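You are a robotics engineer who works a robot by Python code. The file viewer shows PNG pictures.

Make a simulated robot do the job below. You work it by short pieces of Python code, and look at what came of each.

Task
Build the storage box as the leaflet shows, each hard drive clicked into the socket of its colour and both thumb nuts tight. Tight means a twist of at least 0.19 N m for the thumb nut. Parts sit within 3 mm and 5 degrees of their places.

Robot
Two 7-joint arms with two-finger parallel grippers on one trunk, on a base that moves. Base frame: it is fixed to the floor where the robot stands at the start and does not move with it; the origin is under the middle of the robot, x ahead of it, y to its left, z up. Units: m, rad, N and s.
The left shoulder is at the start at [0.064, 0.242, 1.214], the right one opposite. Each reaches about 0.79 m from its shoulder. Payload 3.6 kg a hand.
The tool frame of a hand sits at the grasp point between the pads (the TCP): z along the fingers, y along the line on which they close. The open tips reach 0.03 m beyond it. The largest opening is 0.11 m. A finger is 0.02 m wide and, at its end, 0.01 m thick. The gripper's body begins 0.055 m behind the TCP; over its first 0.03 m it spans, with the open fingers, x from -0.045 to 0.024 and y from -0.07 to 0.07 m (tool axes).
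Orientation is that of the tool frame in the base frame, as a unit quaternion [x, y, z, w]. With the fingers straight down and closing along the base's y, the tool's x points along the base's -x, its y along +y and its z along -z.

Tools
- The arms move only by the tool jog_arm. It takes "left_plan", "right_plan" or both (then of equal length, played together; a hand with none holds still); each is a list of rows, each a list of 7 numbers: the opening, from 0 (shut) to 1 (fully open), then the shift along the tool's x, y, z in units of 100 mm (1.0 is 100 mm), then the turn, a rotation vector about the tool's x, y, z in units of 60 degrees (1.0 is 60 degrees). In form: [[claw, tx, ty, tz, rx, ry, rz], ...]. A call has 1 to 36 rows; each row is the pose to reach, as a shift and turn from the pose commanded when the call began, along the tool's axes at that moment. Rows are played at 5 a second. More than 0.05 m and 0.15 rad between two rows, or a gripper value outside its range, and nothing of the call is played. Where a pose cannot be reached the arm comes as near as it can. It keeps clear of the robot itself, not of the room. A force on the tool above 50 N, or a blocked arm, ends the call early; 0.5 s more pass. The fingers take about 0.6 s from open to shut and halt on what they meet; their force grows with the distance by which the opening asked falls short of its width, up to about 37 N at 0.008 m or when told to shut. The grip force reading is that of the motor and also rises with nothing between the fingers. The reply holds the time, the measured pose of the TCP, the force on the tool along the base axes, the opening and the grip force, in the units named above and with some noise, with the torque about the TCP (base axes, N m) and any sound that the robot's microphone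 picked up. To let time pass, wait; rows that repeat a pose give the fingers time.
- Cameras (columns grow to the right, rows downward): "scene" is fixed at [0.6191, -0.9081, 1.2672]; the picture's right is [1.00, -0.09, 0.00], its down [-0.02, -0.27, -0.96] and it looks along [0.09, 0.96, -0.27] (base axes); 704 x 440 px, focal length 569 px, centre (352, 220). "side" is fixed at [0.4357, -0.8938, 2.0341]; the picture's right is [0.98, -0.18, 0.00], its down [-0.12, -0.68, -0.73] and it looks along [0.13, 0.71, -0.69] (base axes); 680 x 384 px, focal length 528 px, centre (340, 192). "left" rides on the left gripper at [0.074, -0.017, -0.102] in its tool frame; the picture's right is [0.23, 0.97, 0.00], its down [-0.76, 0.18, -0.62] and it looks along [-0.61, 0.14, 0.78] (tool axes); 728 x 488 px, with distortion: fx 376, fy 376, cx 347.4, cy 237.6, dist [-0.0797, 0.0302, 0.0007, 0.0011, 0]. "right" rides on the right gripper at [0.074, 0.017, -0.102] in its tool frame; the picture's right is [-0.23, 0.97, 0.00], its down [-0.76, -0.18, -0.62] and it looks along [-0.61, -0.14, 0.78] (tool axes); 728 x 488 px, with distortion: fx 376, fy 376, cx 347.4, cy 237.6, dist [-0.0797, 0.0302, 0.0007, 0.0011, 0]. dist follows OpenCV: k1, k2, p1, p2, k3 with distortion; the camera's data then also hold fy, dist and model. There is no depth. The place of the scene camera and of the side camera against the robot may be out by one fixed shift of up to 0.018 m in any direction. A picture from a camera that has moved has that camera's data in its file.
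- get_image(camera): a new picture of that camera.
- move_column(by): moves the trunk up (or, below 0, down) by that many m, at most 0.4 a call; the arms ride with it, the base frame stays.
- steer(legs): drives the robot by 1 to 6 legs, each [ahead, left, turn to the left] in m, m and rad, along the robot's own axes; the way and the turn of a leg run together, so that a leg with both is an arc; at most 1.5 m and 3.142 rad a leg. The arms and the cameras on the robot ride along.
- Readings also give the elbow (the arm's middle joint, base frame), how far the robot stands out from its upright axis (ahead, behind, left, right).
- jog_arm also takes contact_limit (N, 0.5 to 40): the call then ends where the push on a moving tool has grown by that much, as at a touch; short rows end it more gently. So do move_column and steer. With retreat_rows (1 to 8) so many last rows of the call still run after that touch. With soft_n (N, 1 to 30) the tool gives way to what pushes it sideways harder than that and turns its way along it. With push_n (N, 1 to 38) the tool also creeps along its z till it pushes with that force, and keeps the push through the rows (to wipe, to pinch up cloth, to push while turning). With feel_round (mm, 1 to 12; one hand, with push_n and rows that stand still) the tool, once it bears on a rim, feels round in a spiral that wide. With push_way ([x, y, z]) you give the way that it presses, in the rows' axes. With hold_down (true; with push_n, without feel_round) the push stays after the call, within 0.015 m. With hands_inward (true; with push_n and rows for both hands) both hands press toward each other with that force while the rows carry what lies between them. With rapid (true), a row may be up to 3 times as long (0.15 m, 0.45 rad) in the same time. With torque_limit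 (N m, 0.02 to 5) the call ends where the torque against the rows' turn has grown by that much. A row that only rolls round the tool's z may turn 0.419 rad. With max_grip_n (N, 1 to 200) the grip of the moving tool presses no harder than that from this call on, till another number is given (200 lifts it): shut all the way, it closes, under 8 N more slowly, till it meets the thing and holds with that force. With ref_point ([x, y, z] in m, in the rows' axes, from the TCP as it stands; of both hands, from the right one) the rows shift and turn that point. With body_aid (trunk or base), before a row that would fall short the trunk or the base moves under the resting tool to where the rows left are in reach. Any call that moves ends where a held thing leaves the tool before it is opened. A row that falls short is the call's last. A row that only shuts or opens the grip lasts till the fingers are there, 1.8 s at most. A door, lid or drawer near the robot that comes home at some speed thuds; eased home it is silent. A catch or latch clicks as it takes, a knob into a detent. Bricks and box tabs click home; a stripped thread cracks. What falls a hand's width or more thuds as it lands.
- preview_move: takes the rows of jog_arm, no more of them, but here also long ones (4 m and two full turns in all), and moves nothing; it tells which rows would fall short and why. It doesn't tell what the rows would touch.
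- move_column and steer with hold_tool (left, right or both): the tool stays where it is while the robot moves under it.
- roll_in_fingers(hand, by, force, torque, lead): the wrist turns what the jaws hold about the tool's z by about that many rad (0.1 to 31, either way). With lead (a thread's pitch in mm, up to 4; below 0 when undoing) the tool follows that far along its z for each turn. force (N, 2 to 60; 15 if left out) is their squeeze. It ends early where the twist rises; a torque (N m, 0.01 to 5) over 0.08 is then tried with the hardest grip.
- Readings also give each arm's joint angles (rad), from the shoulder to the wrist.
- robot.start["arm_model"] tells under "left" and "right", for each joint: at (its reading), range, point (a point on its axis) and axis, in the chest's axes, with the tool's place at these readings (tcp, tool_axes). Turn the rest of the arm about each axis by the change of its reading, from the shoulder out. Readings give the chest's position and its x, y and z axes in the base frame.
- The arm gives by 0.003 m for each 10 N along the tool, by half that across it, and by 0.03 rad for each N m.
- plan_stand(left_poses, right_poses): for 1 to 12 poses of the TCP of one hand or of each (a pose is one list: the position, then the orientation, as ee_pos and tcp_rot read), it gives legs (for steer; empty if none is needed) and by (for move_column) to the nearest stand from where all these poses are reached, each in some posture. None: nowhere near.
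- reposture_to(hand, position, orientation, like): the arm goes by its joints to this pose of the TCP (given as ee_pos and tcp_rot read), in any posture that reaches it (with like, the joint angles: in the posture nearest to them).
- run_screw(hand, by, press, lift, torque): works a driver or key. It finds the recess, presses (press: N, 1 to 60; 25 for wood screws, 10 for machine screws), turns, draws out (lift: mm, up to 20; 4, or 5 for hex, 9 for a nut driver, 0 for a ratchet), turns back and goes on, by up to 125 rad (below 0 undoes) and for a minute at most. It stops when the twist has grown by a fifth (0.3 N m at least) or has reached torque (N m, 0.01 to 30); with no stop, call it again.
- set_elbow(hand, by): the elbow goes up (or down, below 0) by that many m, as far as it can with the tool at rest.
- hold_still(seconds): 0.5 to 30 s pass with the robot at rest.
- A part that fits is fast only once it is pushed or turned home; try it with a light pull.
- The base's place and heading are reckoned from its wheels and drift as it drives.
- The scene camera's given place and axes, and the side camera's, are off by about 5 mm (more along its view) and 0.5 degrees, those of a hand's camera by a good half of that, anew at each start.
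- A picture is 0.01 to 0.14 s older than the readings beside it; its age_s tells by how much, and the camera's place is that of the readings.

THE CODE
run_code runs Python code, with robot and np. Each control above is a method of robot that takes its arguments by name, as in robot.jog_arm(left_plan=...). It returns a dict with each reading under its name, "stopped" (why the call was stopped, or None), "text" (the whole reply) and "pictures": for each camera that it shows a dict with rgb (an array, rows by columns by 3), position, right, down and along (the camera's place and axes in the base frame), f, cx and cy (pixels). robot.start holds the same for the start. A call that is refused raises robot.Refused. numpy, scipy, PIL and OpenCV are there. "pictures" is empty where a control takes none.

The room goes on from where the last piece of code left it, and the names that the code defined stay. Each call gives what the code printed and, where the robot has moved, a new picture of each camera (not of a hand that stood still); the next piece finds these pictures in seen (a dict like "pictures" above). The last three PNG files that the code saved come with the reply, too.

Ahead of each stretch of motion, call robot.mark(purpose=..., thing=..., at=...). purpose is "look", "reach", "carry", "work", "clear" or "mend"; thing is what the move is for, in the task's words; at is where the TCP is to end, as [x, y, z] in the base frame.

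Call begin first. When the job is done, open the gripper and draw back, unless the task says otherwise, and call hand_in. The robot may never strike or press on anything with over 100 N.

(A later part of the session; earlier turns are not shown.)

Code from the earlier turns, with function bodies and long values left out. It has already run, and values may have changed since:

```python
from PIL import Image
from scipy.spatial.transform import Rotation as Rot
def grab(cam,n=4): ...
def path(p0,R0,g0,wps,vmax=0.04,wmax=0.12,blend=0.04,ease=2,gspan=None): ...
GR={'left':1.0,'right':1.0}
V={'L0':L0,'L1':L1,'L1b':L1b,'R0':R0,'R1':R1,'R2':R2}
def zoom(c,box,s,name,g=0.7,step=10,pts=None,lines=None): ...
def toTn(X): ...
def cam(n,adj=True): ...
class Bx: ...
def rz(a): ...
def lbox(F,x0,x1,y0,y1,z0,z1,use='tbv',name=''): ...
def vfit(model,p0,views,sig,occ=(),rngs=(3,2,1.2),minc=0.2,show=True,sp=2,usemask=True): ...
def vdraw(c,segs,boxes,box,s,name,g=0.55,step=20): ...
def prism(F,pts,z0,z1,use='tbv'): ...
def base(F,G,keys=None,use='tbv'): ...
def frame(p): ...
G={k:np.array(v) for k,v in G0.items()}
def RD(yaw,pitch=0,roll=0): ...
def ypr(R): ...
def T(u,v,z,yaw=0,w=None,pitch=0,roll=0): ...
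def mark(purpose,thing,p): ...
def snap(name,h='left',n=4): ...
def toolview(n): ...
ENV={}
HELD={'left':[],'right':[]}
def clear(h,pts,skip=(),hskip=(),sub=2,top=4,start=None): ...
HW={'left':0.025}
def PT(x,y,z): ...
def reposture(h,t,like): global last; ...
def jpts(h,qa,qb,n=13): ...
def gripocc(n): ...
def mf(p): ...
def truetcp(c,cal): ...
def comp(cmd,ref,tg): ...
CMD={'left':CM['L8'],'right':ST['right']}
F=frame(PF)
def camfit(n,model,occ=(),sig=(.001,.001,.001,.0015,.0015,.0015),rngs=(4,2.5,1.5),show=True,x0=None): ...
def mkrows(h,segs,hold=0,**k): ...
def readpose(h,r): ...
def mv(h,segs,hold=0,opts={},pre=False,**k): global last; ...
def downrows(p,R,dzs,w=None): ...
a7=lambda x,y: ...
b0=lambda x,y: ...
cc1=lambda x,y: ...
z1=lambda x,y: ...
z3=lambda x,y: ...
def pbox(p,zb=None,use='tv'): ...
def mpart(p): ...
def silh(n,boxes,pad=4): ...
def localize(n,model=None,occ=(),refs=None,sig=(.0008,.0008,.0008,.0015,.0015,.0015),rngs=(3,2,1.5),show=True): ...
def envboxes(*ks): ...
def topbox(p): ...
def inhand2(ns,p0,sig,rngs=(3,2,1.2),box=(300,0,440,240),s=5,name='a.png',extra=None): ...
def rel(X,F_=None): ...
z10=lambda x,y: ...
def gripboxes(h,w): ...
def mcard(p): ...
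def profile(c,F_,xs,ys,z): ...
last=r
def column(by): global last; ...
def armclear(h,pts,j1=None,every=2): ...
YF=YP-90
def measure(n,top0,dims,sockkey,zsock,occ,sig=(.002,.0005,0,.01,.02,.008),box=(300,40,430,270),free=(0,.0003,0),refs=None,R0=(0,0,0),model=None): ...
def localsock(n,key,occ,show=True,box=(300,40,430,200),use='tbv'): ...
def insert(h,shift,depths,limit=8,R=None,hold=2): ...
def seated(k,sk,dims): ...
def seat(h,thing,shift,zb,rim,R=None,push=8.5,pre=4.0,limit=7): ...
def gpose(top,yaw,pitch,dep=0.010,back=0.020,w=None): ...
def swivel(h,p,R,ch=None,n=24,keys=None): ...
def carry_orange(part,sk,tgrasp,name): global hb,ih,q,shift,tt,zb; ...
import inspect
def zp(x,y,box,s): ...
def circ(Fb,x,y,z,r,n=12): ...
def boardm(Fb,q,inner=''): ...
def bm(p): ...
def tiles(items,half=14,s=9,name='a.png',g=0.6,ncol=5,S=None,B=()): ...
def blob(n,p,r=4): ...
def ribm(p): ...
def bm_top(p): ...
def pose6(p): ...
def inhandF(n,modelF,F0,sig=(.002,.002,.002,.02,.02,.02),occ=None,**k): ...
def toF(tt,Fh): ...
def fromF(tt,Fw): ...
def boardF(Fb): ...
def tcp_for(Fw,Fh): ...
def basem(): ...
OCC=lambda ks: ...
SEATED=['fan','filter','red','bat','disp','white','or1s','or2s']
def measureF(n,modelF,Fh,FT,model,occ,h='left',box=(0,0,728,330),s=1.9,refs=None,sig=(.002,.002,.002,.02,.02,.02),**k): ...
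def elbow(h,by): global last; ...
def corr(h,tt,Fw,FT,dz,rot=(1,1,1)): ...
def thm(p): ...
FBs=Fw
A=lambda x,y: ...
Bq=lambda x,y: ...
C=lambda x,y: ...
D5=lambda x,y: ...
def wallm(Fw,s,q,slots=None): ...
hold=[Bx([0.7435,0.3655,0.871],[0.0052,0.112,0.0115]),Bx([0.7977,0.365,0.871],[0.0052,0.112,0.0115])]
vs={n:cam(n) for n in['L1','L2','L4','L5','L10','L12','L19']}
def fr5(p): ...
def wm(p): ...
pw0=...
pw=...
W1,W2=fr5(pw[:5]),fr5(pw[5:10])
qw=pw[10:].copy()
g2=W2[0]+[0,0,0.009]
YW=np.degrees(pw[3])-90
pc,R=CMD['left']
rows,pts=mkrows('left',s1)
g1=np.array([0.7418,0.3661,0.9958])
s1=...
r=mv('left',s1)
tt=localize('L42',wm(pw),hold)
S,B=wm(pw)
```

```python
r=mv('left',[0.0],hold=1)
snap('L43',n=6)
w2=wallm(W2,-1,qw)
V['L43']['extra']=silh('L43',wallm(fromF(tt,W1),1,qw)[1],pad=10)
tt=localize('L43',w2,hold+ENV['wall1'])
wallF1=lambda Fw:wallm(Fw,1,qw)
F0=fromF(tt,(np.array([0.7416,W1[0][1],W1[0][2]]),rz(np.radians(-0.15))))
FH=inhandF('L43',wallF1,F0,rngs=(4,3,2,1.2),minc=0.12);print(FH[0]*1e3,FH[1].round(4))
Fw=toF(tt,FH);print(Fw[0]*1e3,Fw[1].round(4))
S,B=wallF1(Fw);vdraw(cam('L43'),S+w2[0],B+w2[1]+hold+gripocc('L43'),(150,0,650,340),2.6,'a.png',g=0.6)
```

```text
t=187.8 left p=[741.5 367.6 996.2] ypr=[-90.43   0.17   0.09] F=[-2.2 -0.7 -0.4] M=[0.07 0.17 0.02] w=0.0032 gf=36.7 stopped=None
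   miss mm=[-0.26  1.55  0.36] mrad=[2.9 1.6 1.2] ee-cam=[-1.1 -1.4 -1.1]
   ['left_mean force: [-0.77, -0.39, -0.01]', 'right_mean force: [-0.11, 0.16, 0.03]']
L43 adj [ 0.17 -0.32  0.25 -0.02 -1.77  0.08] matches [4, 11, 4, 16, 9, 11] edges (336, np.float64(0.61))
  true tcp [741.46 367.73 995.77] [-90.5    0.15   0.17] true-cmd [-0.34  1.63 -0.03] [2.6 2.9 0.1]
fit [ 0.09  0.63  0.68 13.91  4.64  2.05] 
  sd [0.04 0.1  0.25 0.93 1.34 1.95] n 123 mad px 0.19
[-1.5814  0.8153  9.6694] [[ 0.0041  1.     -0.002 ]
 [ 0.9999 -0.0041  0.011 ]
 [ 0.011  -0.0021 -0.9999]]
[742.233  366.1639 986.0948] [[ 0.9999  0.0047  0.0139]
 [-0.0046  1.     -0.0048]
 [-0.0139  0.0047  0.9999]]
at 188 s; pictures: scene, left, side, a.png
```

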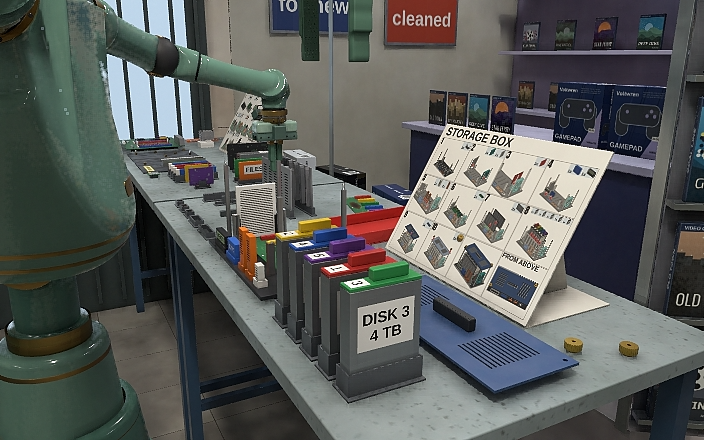

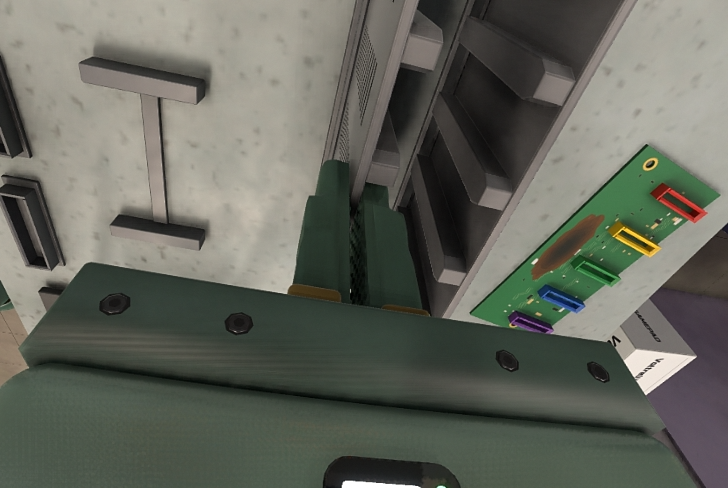

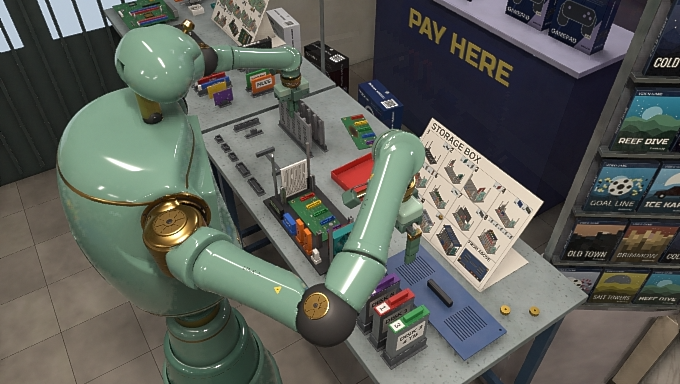

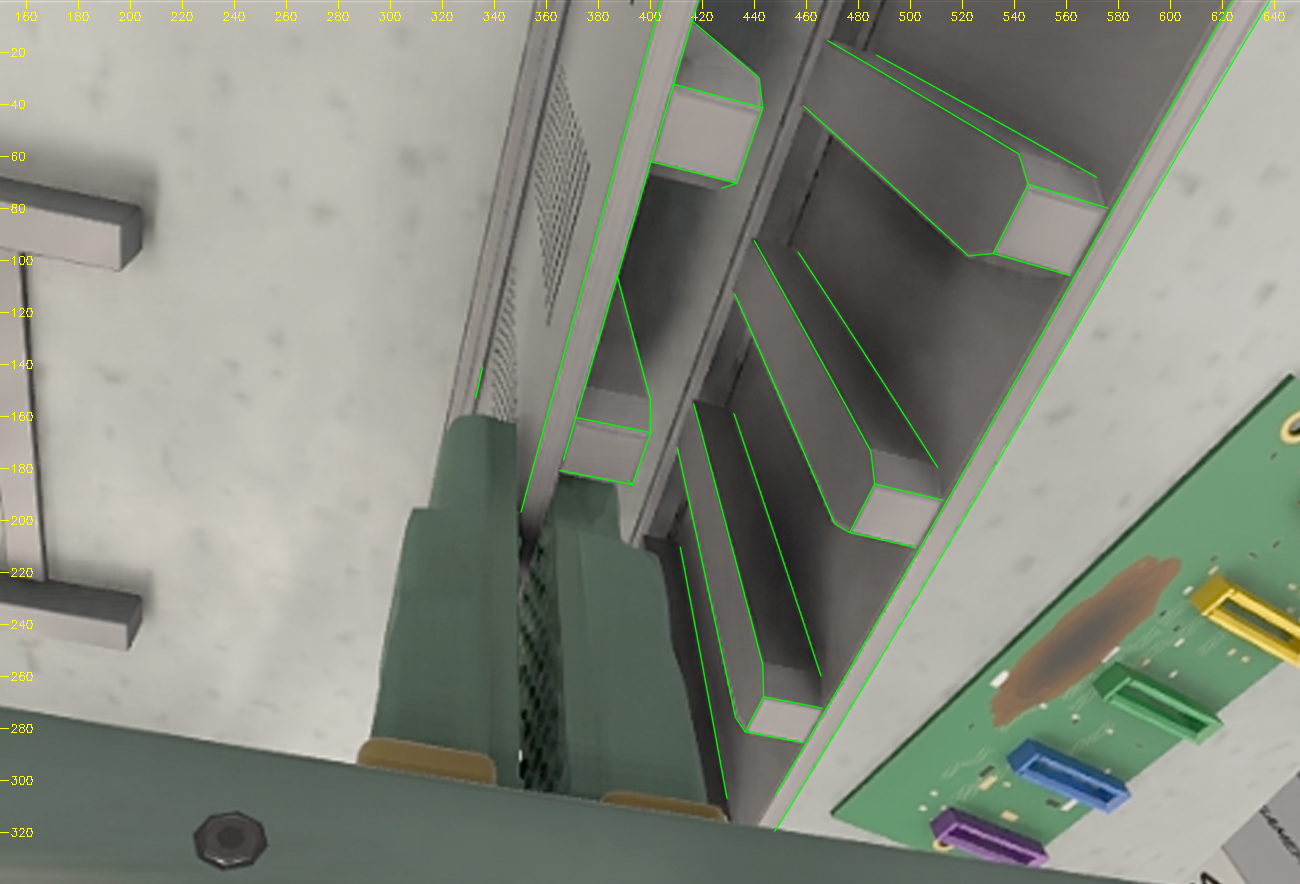

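```python
ENV.pop('wall1');HW['left']=0.004
FH0=(np.array([-0.00158,0.0003,0.0092]),RD(-90).inv().as_matrix());FH0=(FH0[0],Rot.from_rotvec([0,-0.004,0]).as_matrix()@FH0[1])
print(FH0[1].round(4),FH[1].round(4))
HELD['left']=wallF1(FH0)[1]
FT=(PT(G['wf'][0],G['wf'][1],0.125),F[1]);pt,Rt=tcp_for(FT,(FH0[0],RD(-90).inv().as_matrix()));print(pt,ypr(Rt))
pc,R=CMD['left']
s1=[([(pc+[0,0,.006],R,None),(pc+[0,0,.018],R,None),(pc+[0,0,.035],R,None)],dict(raw=True)),[(pc+[-.003,-.005,.13],R,None),T(0.715,0.30,1.195,YF),T(0.62,0.12,1.205,YF),T(0.556,0.01,1.195,YF),(pt+[0,0,.15],Rt,None),(pt+[0,0,.11],Rt,None),(pt+[0,0,.072],Rt,None)]]
mv('left',s1,pre=True);rows,pts=mkrows('left',s1);clear('left',pts,top=6,hskip=('wholders',));armclear('left',pts)
```

```text
[[-0.     1.     0.004]
 [ 1.     0.     0.   ]
 [-0.     0.004 -1.   ]] [[ 0.0041  1.     -0.002 ]
 [ 0.9999 -0.0041  0.011 ]
 [ 0.011  -0.0021 -0.9999]]
[ 0.5445 -0.0105  1.0043] [-90.4728   0.       0.    ]
22 every row is in reach
clearance: [(('held', 'table'), np.float64(6.1), 0), (('held', 's_wf'), np.float64(9.0), 21), (('held', 'filter'), np.float64(16.4), 19), (('held', 'posts'), np.float64(16.4), 17), (('held', 'or1s'), np.float64(26.6), 21), (('held', 'or2s'), np.float64(26.6), 21)]
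arm clearance 160 ('wall2', 0) end q [ 1.27  0.78 -1.43  2.2   1.97 -1.99  0.73] elbow [0.541 0.279 1.258]
at 188 s; pictures: scene, side
```

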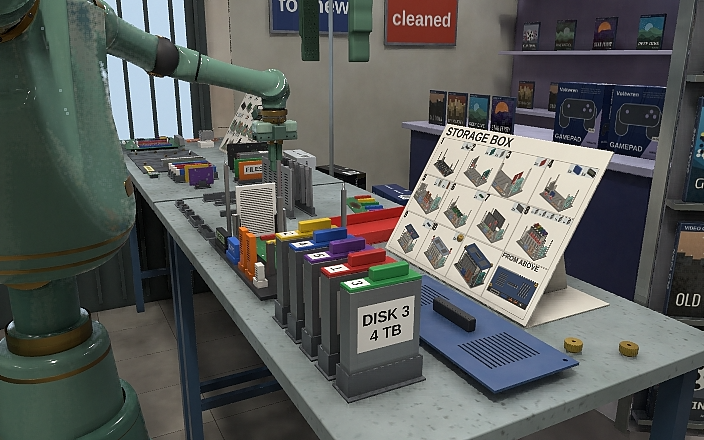

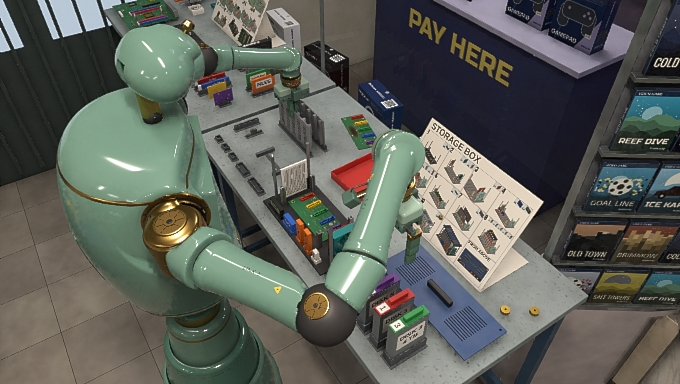

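```python
mark('carry','grey cage wall',pt)
r=mv('left',[s1[0],[(pc+[-.003,-.005,.10],R,None)]])
snap('L44',n=6)
if r['left_width']>0.002 and not r['stopped']:
    r=mv('left',[s1[1][1:]]);print(r['left_joint angles'],toTn(r['left_elbow']))
snap('L45',n=6)
a=zoom(V['L44'],(300,0,460,220),4,None,g=0.6,step=20);b=zoom(V['L45'],(300,0,460,220),4,None,g=0.6,step=20);Image.fromarray(np.hstack([a,b])).save('a.png')
```

```text
t=189.7 left p=[ 739.6  362.8 1092.3] ypr=[-90.53  -0.08  -0.23] F=[-0.4 -0.4  0.7] M=[ 0.03 -0.01  0.02] w=0.0 gf=29.0 stopped=stopped in row 7 (left hand): the held thing left the tool; the commanded pose is now the measured one
   miss mm=[ 0.78  1.67 -3.53] mrad=[-1.4 -4.1 -0.4] ee-cam=[-0.8  0.3 -0.7]
   ['stopped in row 7 (left hand): the held thing left the tool; the commanded pose is now the measured one']
at 190 s; pictures: scene, left, side, a.png
```

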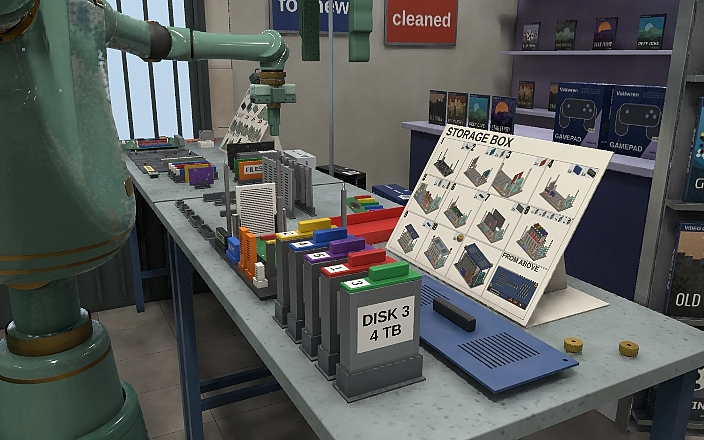

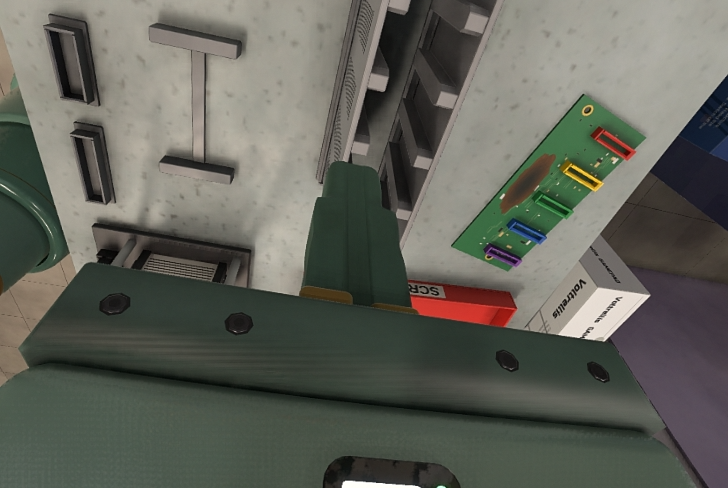

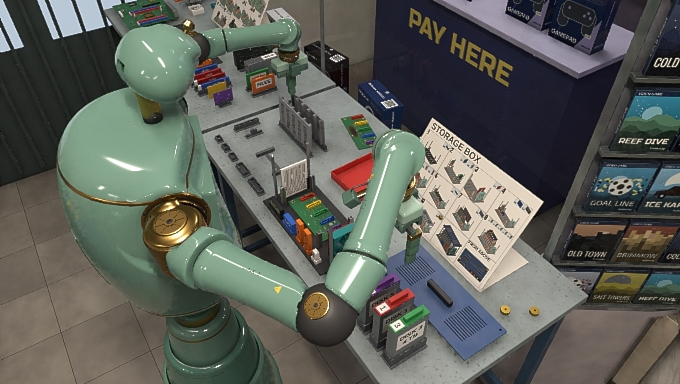

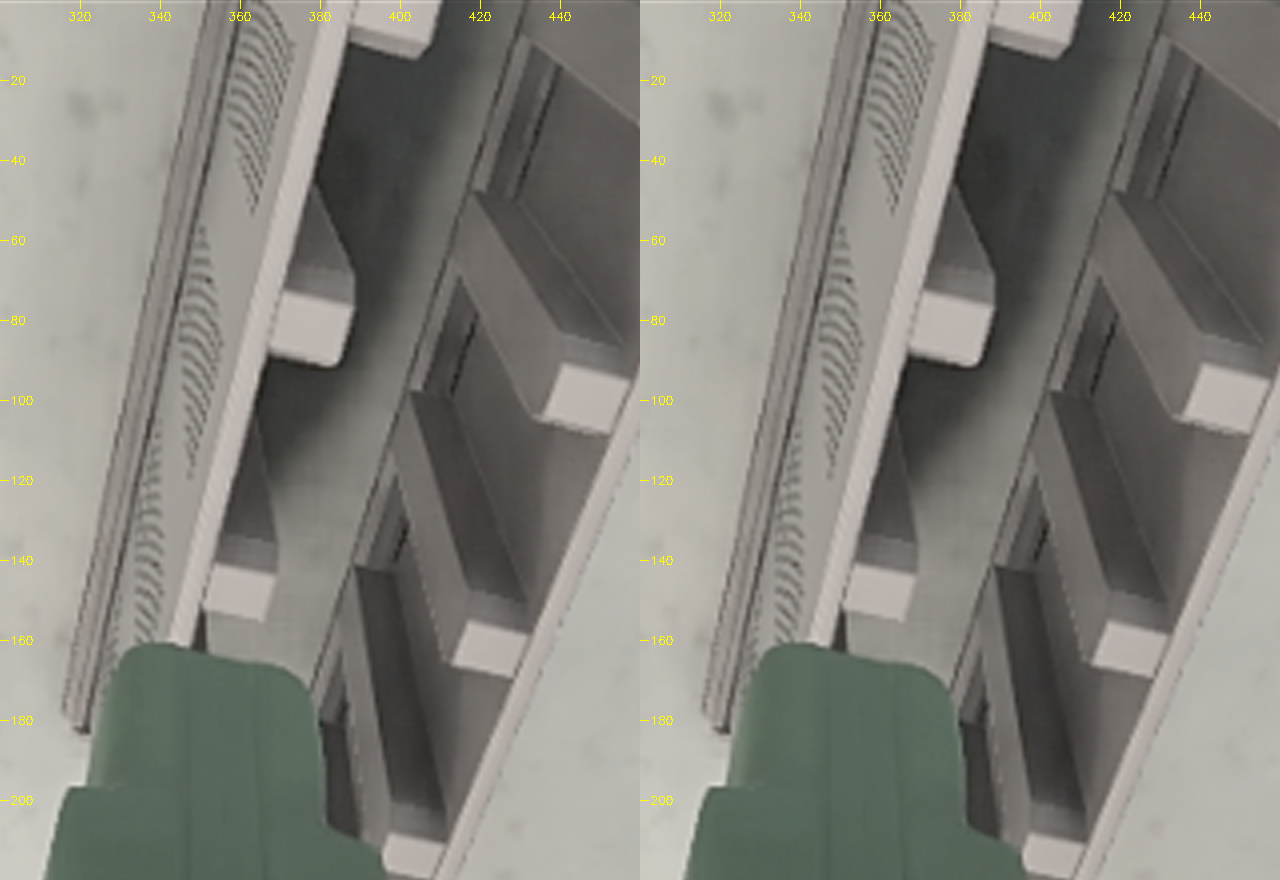

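```python
print(last['text'])
V['L44']['extra']=[]
tt=localize('L44',w2,hold+wallm(W1,1,qw)[1])
S,B=wm(pw);vdraw(cam('L44'),S,B+hold+gripocc('L44'),(280,0,520,260),4,'a.png',g=0.6)
sc=grab('scene',6);sd=grab('side',6)
a=zoom(sc,(240,130,330,230),8,None,g=0.8);b=zoom(sd,(260,80,350,180),8,None,g=0.8);Image.fromarray(np.hstack([a,b])).save('b.png')
```

```text
time_s: 189.7
left_ee_pos: [0.5382, 0.6229, 1.0916]
left_tcp_rot: [0.556, 0.831, 0.0, 0.0]
left_wrist_force: [-0.2, -0.5, 0.7]
left_moment: [0.03, 0.0, 0.02]
left_width: 0.0
left_gripper_force: 29.0
left_joint angles: [1.148, 1.267, -1.11, 1.255, 2.03, -1.861, -0.771]
left_elbow: [0.2615, 0.5394, 1.2964]
right_ee_pos: [0.6437, -0.2391, 1.288]
right_tcp_rot: [-0.199, 0.98, 0.0, 0.002]
right_wrist_force: [0.2, 0.1, -1.1]
right_moment: [0.03, 0.0, 0.01]
right_width: 0.11
right_gripper_force: 0.0
right_joint angles: [1.745, 0.991, -1.274, 1.848, -2.377, 2.508, 2.791]
right_elbow: [0.4789, -0.4554, 1.3689]
left joints allow a turn about the tool's z of: [2.269, -3.84]
trunk travel left (down, up): [-0.451, 0.312]
robot x, y, heading: [0.1862, -0.0063, 0.145]
stands out: [0.496, 0.327, 0.667, 0.559]
chest position: [0.2058, -0.0031, 1.3371]
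chest axes: [[0.989, 0.1406, -0.0468], [-0.1407, 0.99, -0.0002], [0.0463, 0.0068, 0.9989]]
stopped in row 7 (left hand): the held thing left the tool; the commanded pose is now the measured one
L44 adj [ 0.21 -1.18 -0.21  0.52 -0.15 -0.88] matches [9, 5, 7, 23, 8, 14] edges (236, np.float64(0.46))
  true tcp [ 739.53  363.89 1091.66] [-90.49  -0.06  -0.19] true-cmd [ 0.33  0.96 -0.27] [0.4 0.8 0.6]
at 190 s; pictures: a.png, b.png
```

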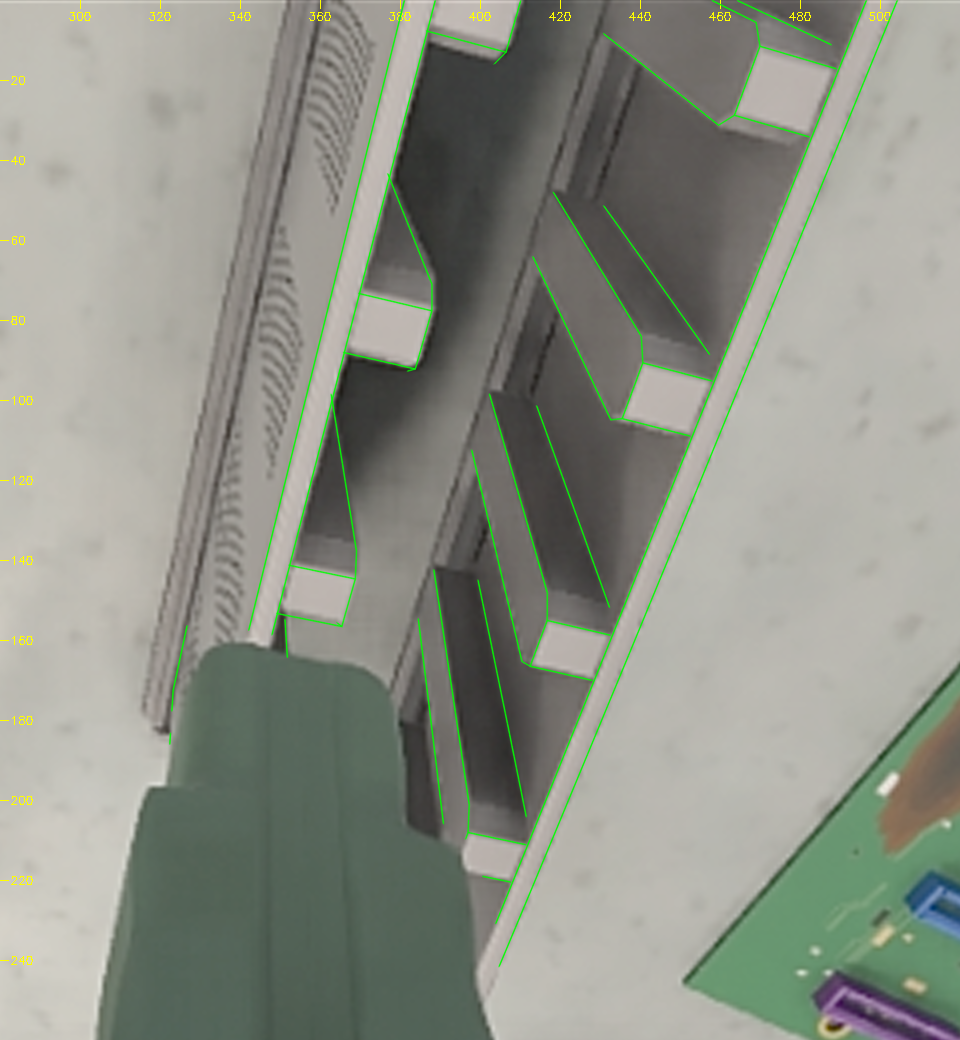

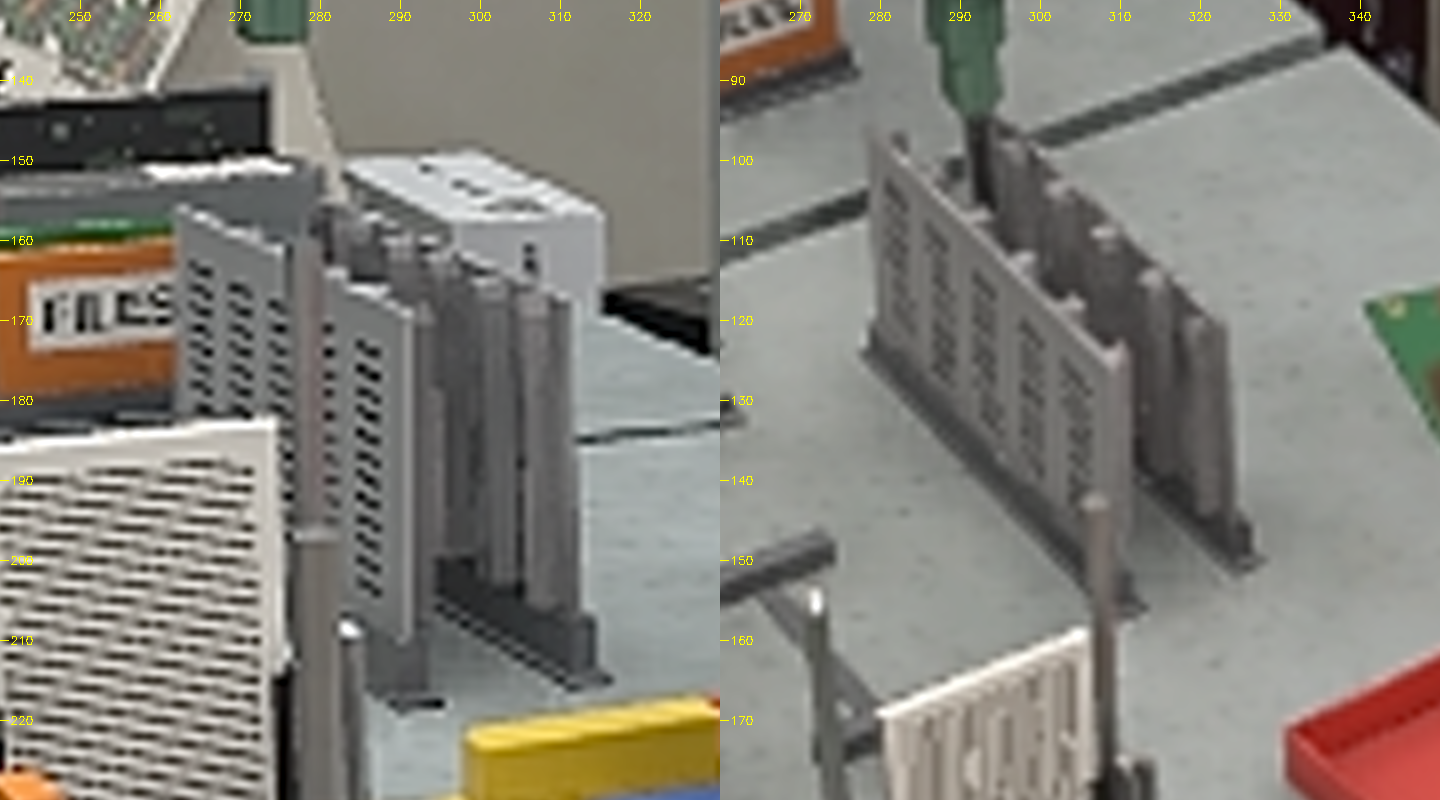

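```python
HELD['left']=[];HW['left']=0;ENV['wall1']=wallm(W1,1,qw)[1];GR['left']=0.0
g1=np.array([0.7409,0.3652,0.9868-0.005]);pc,R=CMD['left']
mark('mend','grey cage wall',g1)
s1=[[T(g1[0],g1[1],1.065,YW,.024),T(g1[0],g1[1],1.03,YW,.032),T(*g1,YW,.032)]]
rows,pts=mkrows('left',s1);print([(round(p[0][2],3),round(p[2]*.11,3)) for p in pts])
r=mv('left',s1,hold=1)
snap('L46',n=6);tt=localize('L46',wm(pw),hold);print('tcp-wall',rel(tt[0],W1))
```

```text
[(np.float64(1.08), 0.011), (np.float64(1.055), 0.026), (np.float64(1.019), 0.032), (np.float64(0.994), 0.032), (np.float64(0.982), 0.032)]
t=191.9 left p=[740.1 364.9 982. ] ypr=[-90.58   0.02  -0.05] F=[-0.5 -0.7  0.6] M=[ 0.02  0.   -0.01] w=0.0321 gf=0.0 stopped=None
   miss mm=[-0.76 -0.27  0.18] mrad=[ 0.4 -0.8 -1.3] ee-cam=[ 0.2 -0.1 -1.1]
L46 adj [-0.11 -0.64  0.05 -0.38  1.79 -0.09] matches [4, 14, 13, 7, 11] edges (350, np.float64(0.74))
  true tcp [740.16 365.37 981.57] [-90.51   0.02  -0.13] true-cmd [-0.74  0.17 -0.23] [ 0.3 -2.2 -0.1]
tcp-wall [-3.37 -0.73 -5.27]
at 192 s; pictures: scene, left, side
```

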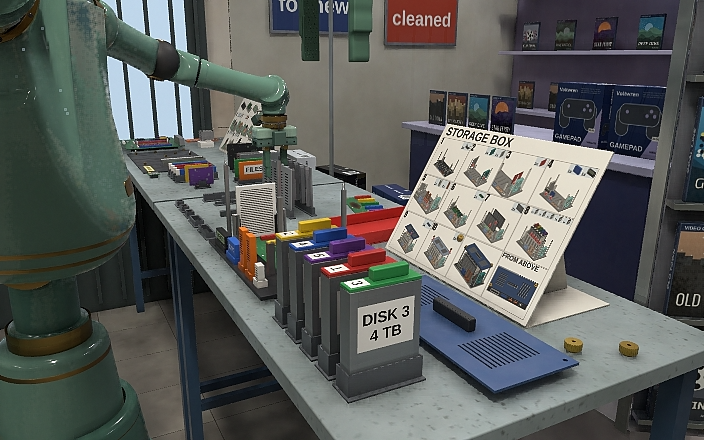

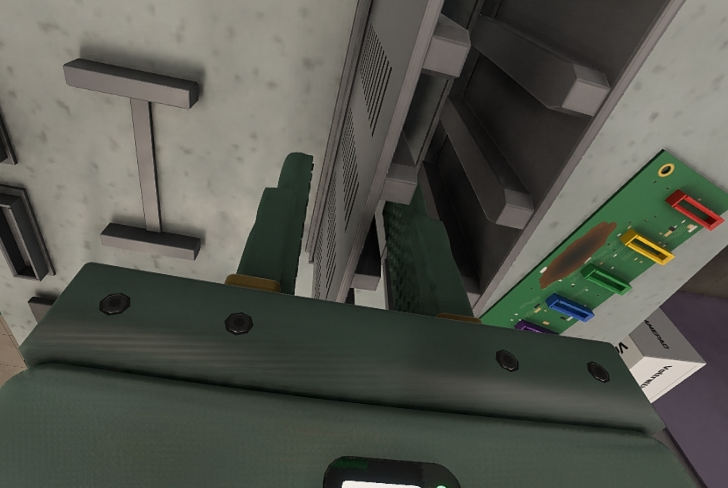

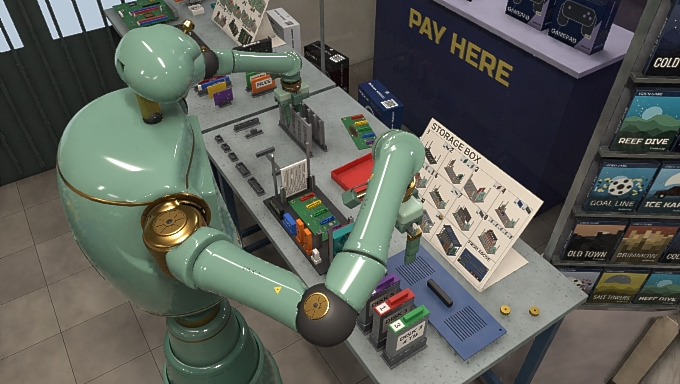

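```python
r=mv('left',[0.0],hold=1)
snap('L47',n=3)
r=mv('left',[downrows(*CMD['left'],[-2,-5,-9,-13,-17,-21,-25])],hold=2,opts=dict(contact_limit=12))
snap('L48',n=6)
a=zoom(V['L47'],(300,0,480,220),4,None,g=0.6,step=20);b=zoom(V['L48'],(300,0,480,220),4,None,g=0.6,step=20);Image.fromarray(np.hstack([a,b])).save('a.png')
```

```text
t=192.6 left p=[740.4 364.2 983.1] ypr=[-90.6   -0.09  -0.03] F=[-0.9  0.9  0.6] M=[0.06 0.05 0.03] w=0.0038 gf=36.9 stopped=None
   miss mm=[-0.48 -0.95  1.33] mrad=[-1.6 -0.5 -1.6] ee-cam=[-1.3  0.7 -0.9]
   ['left_mean force: [-0.12, -0.12, 0.07]', 'right_mean force: [0.27, -0.09, -0.26]']
t=194.6 left p=[ 741.3  363.5 1007.6] ypr=[-90.62   0.02  -0.11] F=[-1.6  0.3 -1.2] M=[ 0.01 -0.02 -0.03] w=0.0038 gf=36.8 stopped=None
   miss mm=[ 0.42 -1.74  0.8 ] mrad=[ 0.4 -2.  -2.1] ee-cam=[-0.7  1.5 -0.5]
   ['left_mean force: [-0.31, -0.25, -1.38]', 'right_mean force: [-0.08, -0.16, -0.19]']
at 195 s; pictures: scene, left, side, a.png
```

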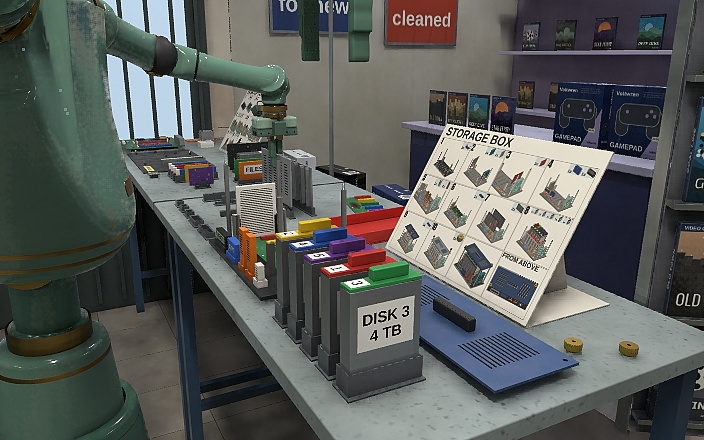

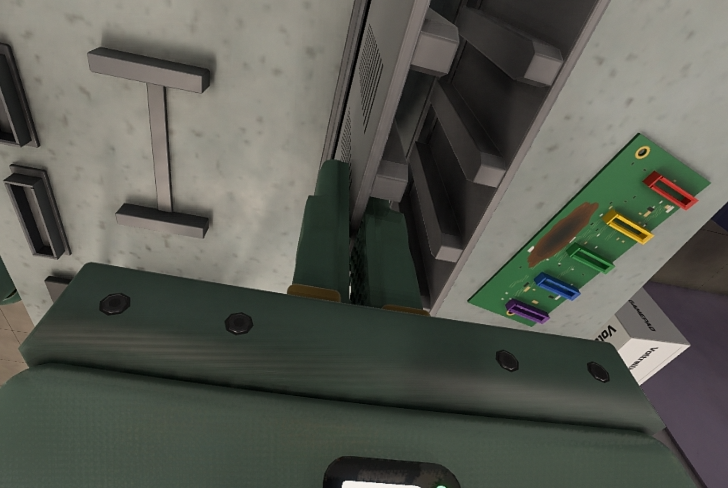

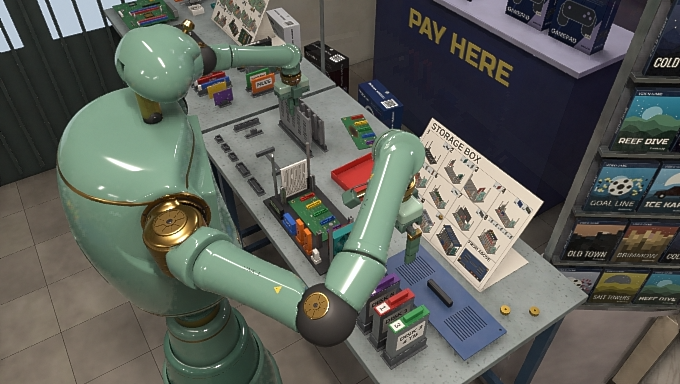

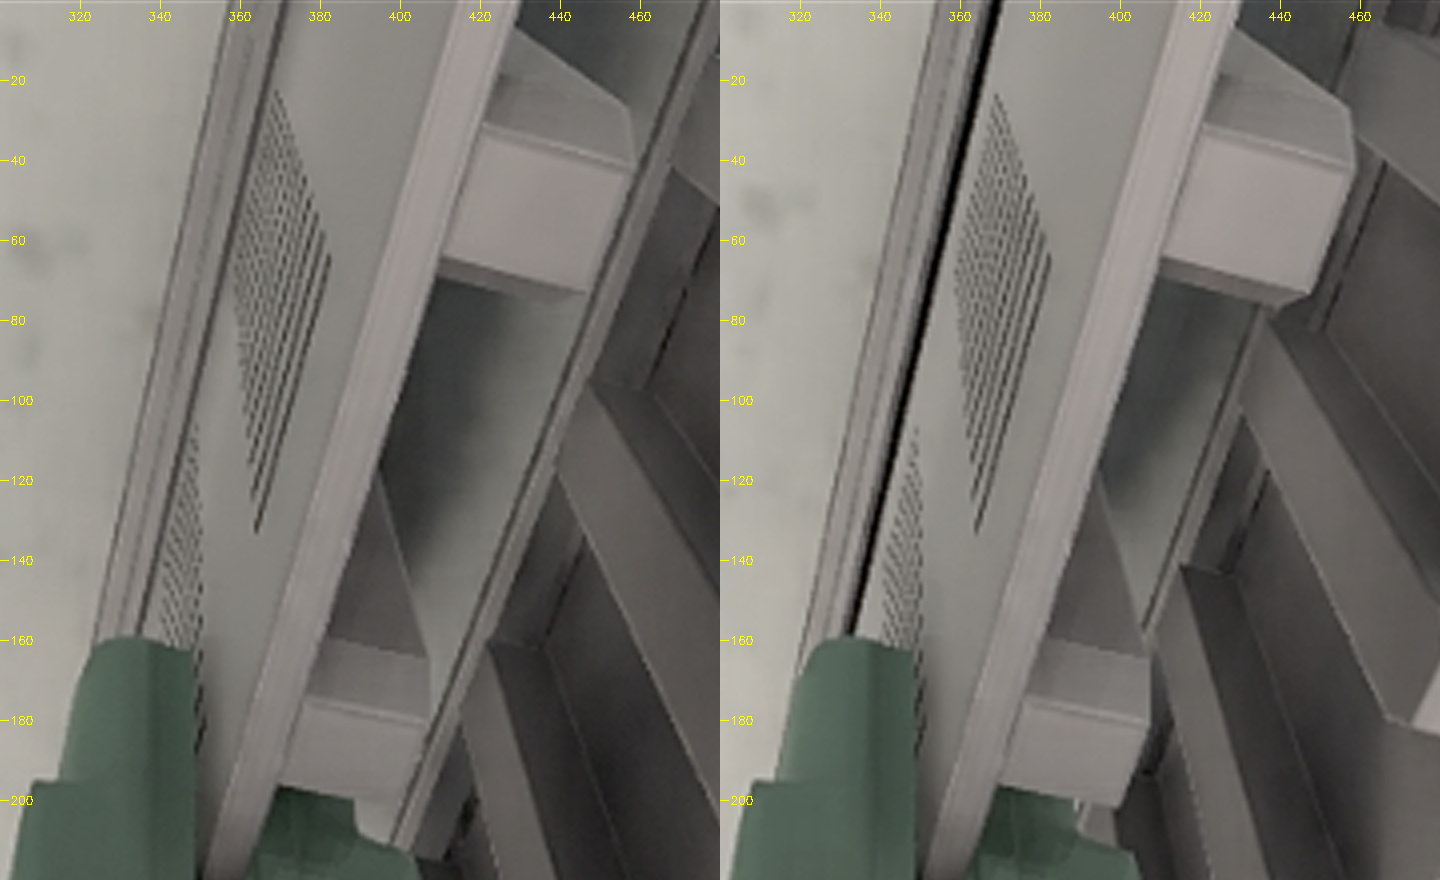

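```python
ENV.pop('wall1');HW['left']=0.004
R90=RD(-90).inv().as_matrix()
FH=inhandF('L48',wallF1,(np.array([0.0012,0.0006,-0.0045]),R90),rngs=(4,3,2,1.2),minc=0.1,sig=(.002,.001,.002,.006,.006,.006));print(FH[0]*1e3,Rot.from_matrix(FH[1]@R90.T).as_rotvec()*1e3)
S,B=wallF1(FH);vdraw(toolview('L48'),S,B,(300,0,480,220),4,'a.png',g=0.6)
HELD['left']=wallF1(FH)[1]
pt,Rt=tcp_for(FT,(FH[0],R90));print(pt,ypr(Rt))
pc,R=CMD['left']
s1=[[(pc+[-.003,-.005,.10],R,None),T(0.715,0.30,1.182,YF),T(0.62,0.12,1.192,YF),T(0.556,0.01,1.183,YF),(pt+[0,0,.15],Rt,None),(pt+[0,0,.11],Rt,None),(pt+[0,0,.072],Rt,None)]]
rows,pts=mkrows('left',s1);clear('left',pts,top=6,hskip=('wholders',));armclear('left',pts);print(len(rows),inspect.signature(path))
```

```text
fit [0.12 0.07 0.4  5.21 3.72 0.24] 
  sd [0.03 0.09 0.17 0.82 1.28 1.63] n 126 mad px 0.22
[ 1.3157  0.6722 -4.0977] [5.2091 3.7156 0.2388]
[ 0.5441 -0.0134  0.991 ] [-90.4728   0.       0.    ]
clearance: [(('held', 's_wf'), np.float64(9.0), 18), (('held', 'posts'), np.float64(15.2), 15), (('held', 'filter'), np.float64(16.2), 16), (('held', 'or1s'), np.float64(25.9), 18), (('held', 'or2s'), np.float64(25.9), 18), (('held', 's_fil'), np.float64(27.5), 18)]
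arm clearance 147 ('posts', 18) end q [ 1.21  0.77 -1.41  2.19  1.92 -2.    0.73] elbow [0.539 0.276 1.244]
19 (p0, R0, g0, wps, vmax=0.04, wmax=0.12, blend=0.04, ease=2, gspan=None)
at 195 s; pictures: a.png
```

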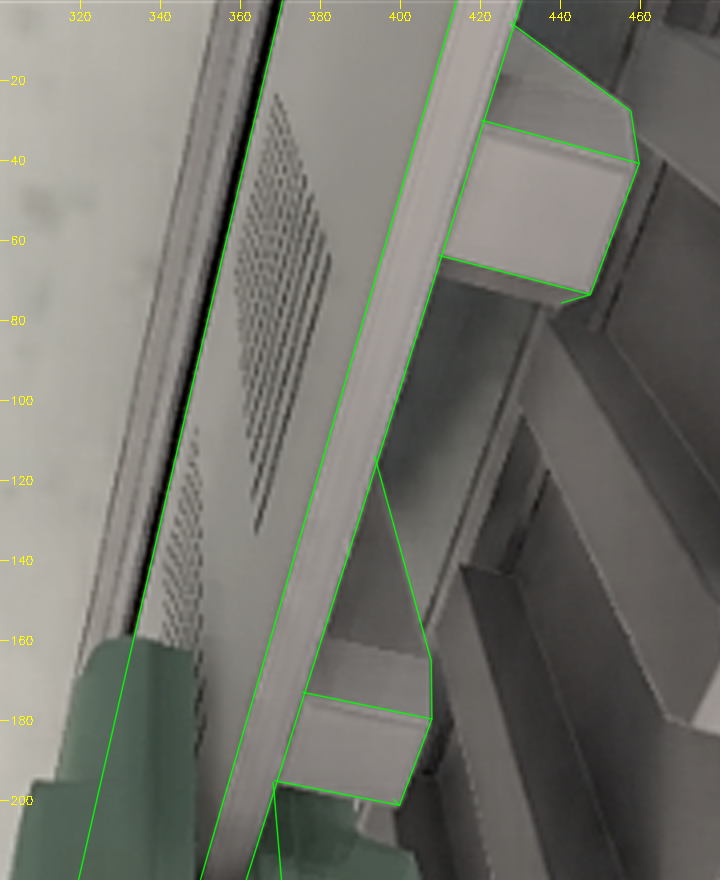

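```python
pt=pt+[0.0006,0,0]
s1=[[(pc+[-.003,-.005,.10],R,None),T(0.715,0.30,1.182,YF),T(0.62,0.12,1.192,YF),T(0.556,0.01,1.183,YF),(pt+[0,0,.15],Rt,None),(pt+[0,0,.11],Rt,None),(pt+[0,0,.072],Rt,None)]]
mark('carry','grey cage wall',pt)
r=mv('left',s1,vmax=0.035,ease=3);print(r['left_joint angles'],toTn(r['left_elbow']))
V['L41']['extra']=[]
def boxm():
    S,B=base(F,G);s,b=boardF(FBs);return S+s,B+b
tt41=localize('L41',base(F,G),OCC(SEATED+['boardS']),rngs=(4,3,2,1.5))
fr=lambda p:(FBs[0]+p[:3],Rot.from_rotvec(p[3:6]).as_matrix()@F[1])
p=vfit(lambda p:boardF(fr(p)),np.zeros(6),{'L41':cam('L41')},[.001,.001,.0005,.002,.002,.005],occ=OCC(SEATED+['s_wf']));FBs=fr(p);print('board seated',rel(FBs[0]),p[3:]*1e3)
tt,FH,Fw=measureF('L49',wallF1,FH,FT,boxm(),OCC(SEATED),sig=(.001,.001,.001,.004,.004,.004),rngs=(4,3,2,1.5,1.2))
ends=lambda Fw,H=0.125:[rel(Fw[0]+Fw[1]@[0,y,-H]) for y in(-.109,0,.109)]
print(ends(Fw),G['wf'][:2]*1e3)
```

```text
t=199.4 left p=[ 547.4  -15.1 1062.4] ypr=[-90.63   0.02  -0.09] F=[-0.2  0.2 -1.9] M=[-0.01  0.03 -0.02] w=0.0038 gf=36.8 stopped=None
   miss mm=[ 2.67 -1.71 -0.57] mrad=[ 0.3 -1.6 -2.7] ee-cam=[-1.6  1.1 -1. ]
[1.215, 0.759, -1.417, 2.173, 1.916, -1.993, 0.721] [0.5361 0.2727 1.2451]
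L41 adj [ 0.44  0.56  1.54 -1.1   0.14  1.08] matches [3] edges (636, np.float64(0.24))
  true tcp [602.37 -12.35 981.82] [-0.26  0.01  0.04] true-cmd [ 57.68   1.02 -81.15] [  -0.4    0.6 1574.5]
fit [-0.27 -0.05  0.02 -0.32 -0.18  1.06] 
  sd [0.03 0.02 0.05 0.76 1.38 0.41] n 622 mad px 0.23
board seated [14.57 19.4   6.95] [-0.323  -0.1801  1.0632]
fit [ -0.26  -0.23   3.42 -17.06   2.47   0.87] 
  sd [0.03 0.09 0.19 1.07 1.25 1.48] n 104 mad px 0.25
L49 adj [-0.22 -1.11 -0.42  0.58  0.24 -0.51] matches [4, 8, 10] edges (432, np.float64(0.24))
  true tcp [ 546.91  -13.96 1062.  ] [-90.59   0.05  -0.08] true-cmd [ 2.23 -0.59 -0.97] [ 0.8 -1.3 -2.1]
part - target mm [ 2.6  -0.82 67.61] rot mrad [  6.9 -13.2  -3.2]
[array([-34.44, -89.12,  66.86]), array([-34.09,  19.88,  67.62]), array([-33.75, 128.88,  68.39])] [-38.3455  19.8318]
at 199 s; pictures: scene, left, side, a.png
```

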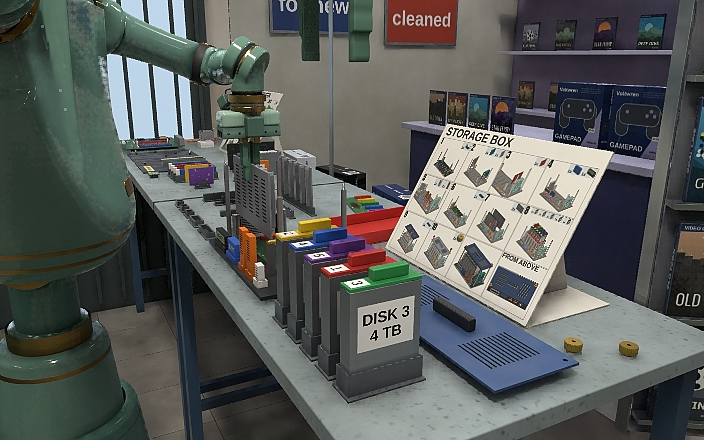

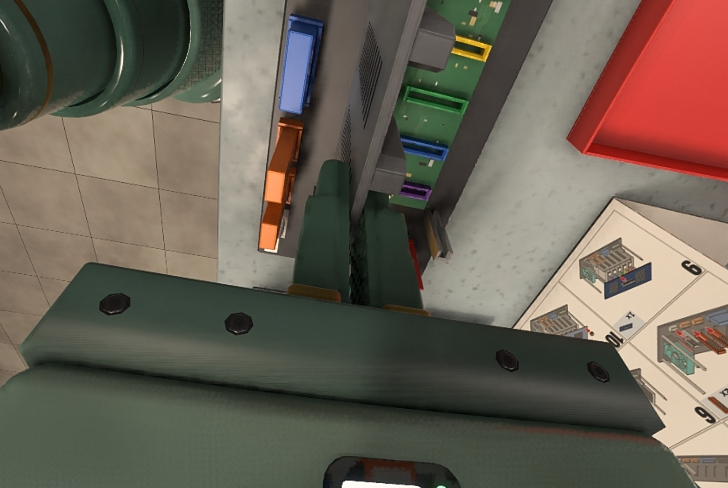

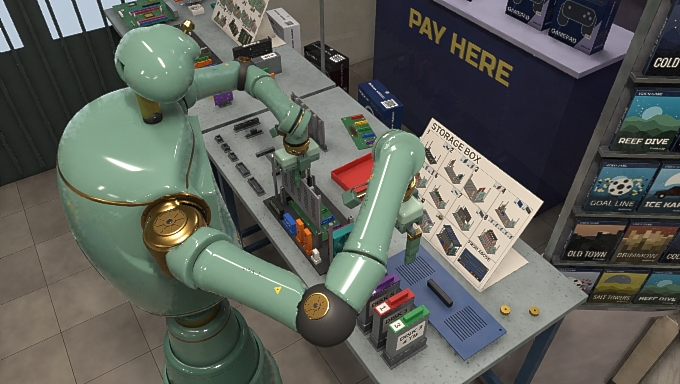

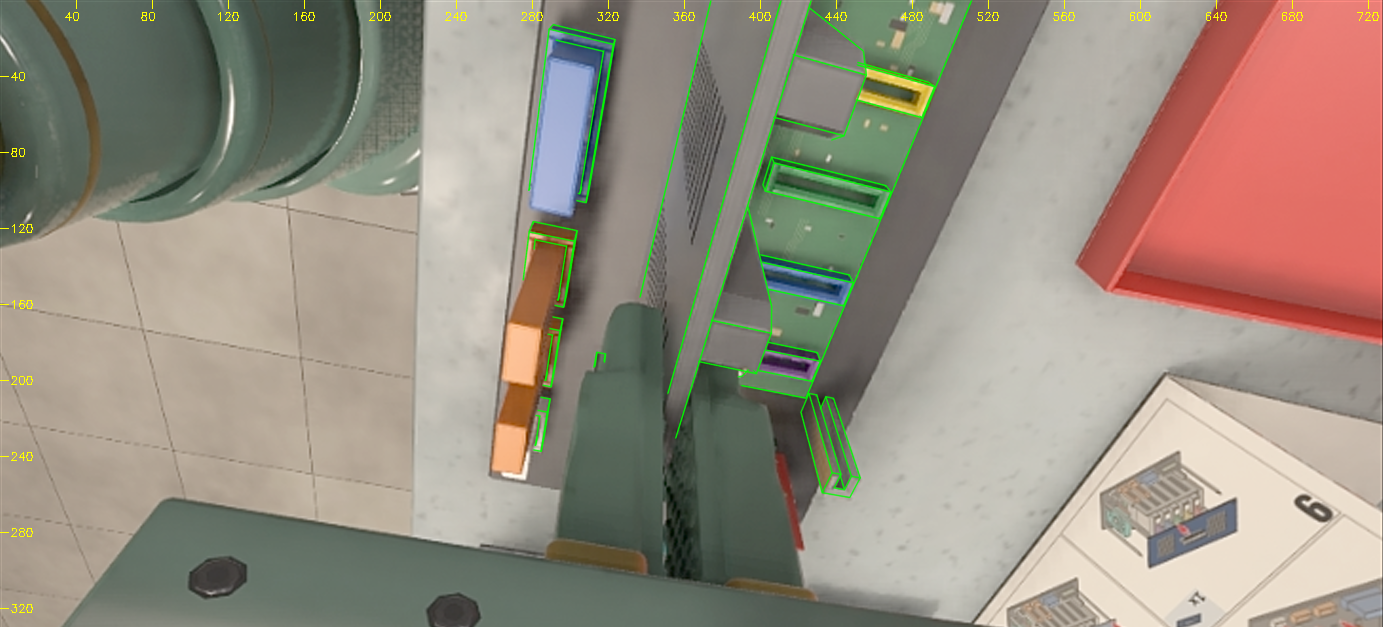

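```python
snap('L50',n=8)
ims=[zoom(V[n],(320,0,470,210),3.3,None,g=0.5,step=20) for n in('L48','L49','L50')];Image.fromarray(np.hstack(ims)).save('a.png')
def stretch(n,box,s,lo=2,hi=98):
    z=zoom(V[n],box,s,None,g=1.0,step=0).astype(float).mean(2);a,b=np.percentile(z,[lo,hi]);return np.clip((z-a)/(b-a)*255,0,255).astype(np.uint8)
Image.fromarray(np.hstack([stretch(n,(325,0,405,165),6) for n in('L48','L50')])).save('b.png')
```

```text
at 199 s; pictures: a.png, b.png
```

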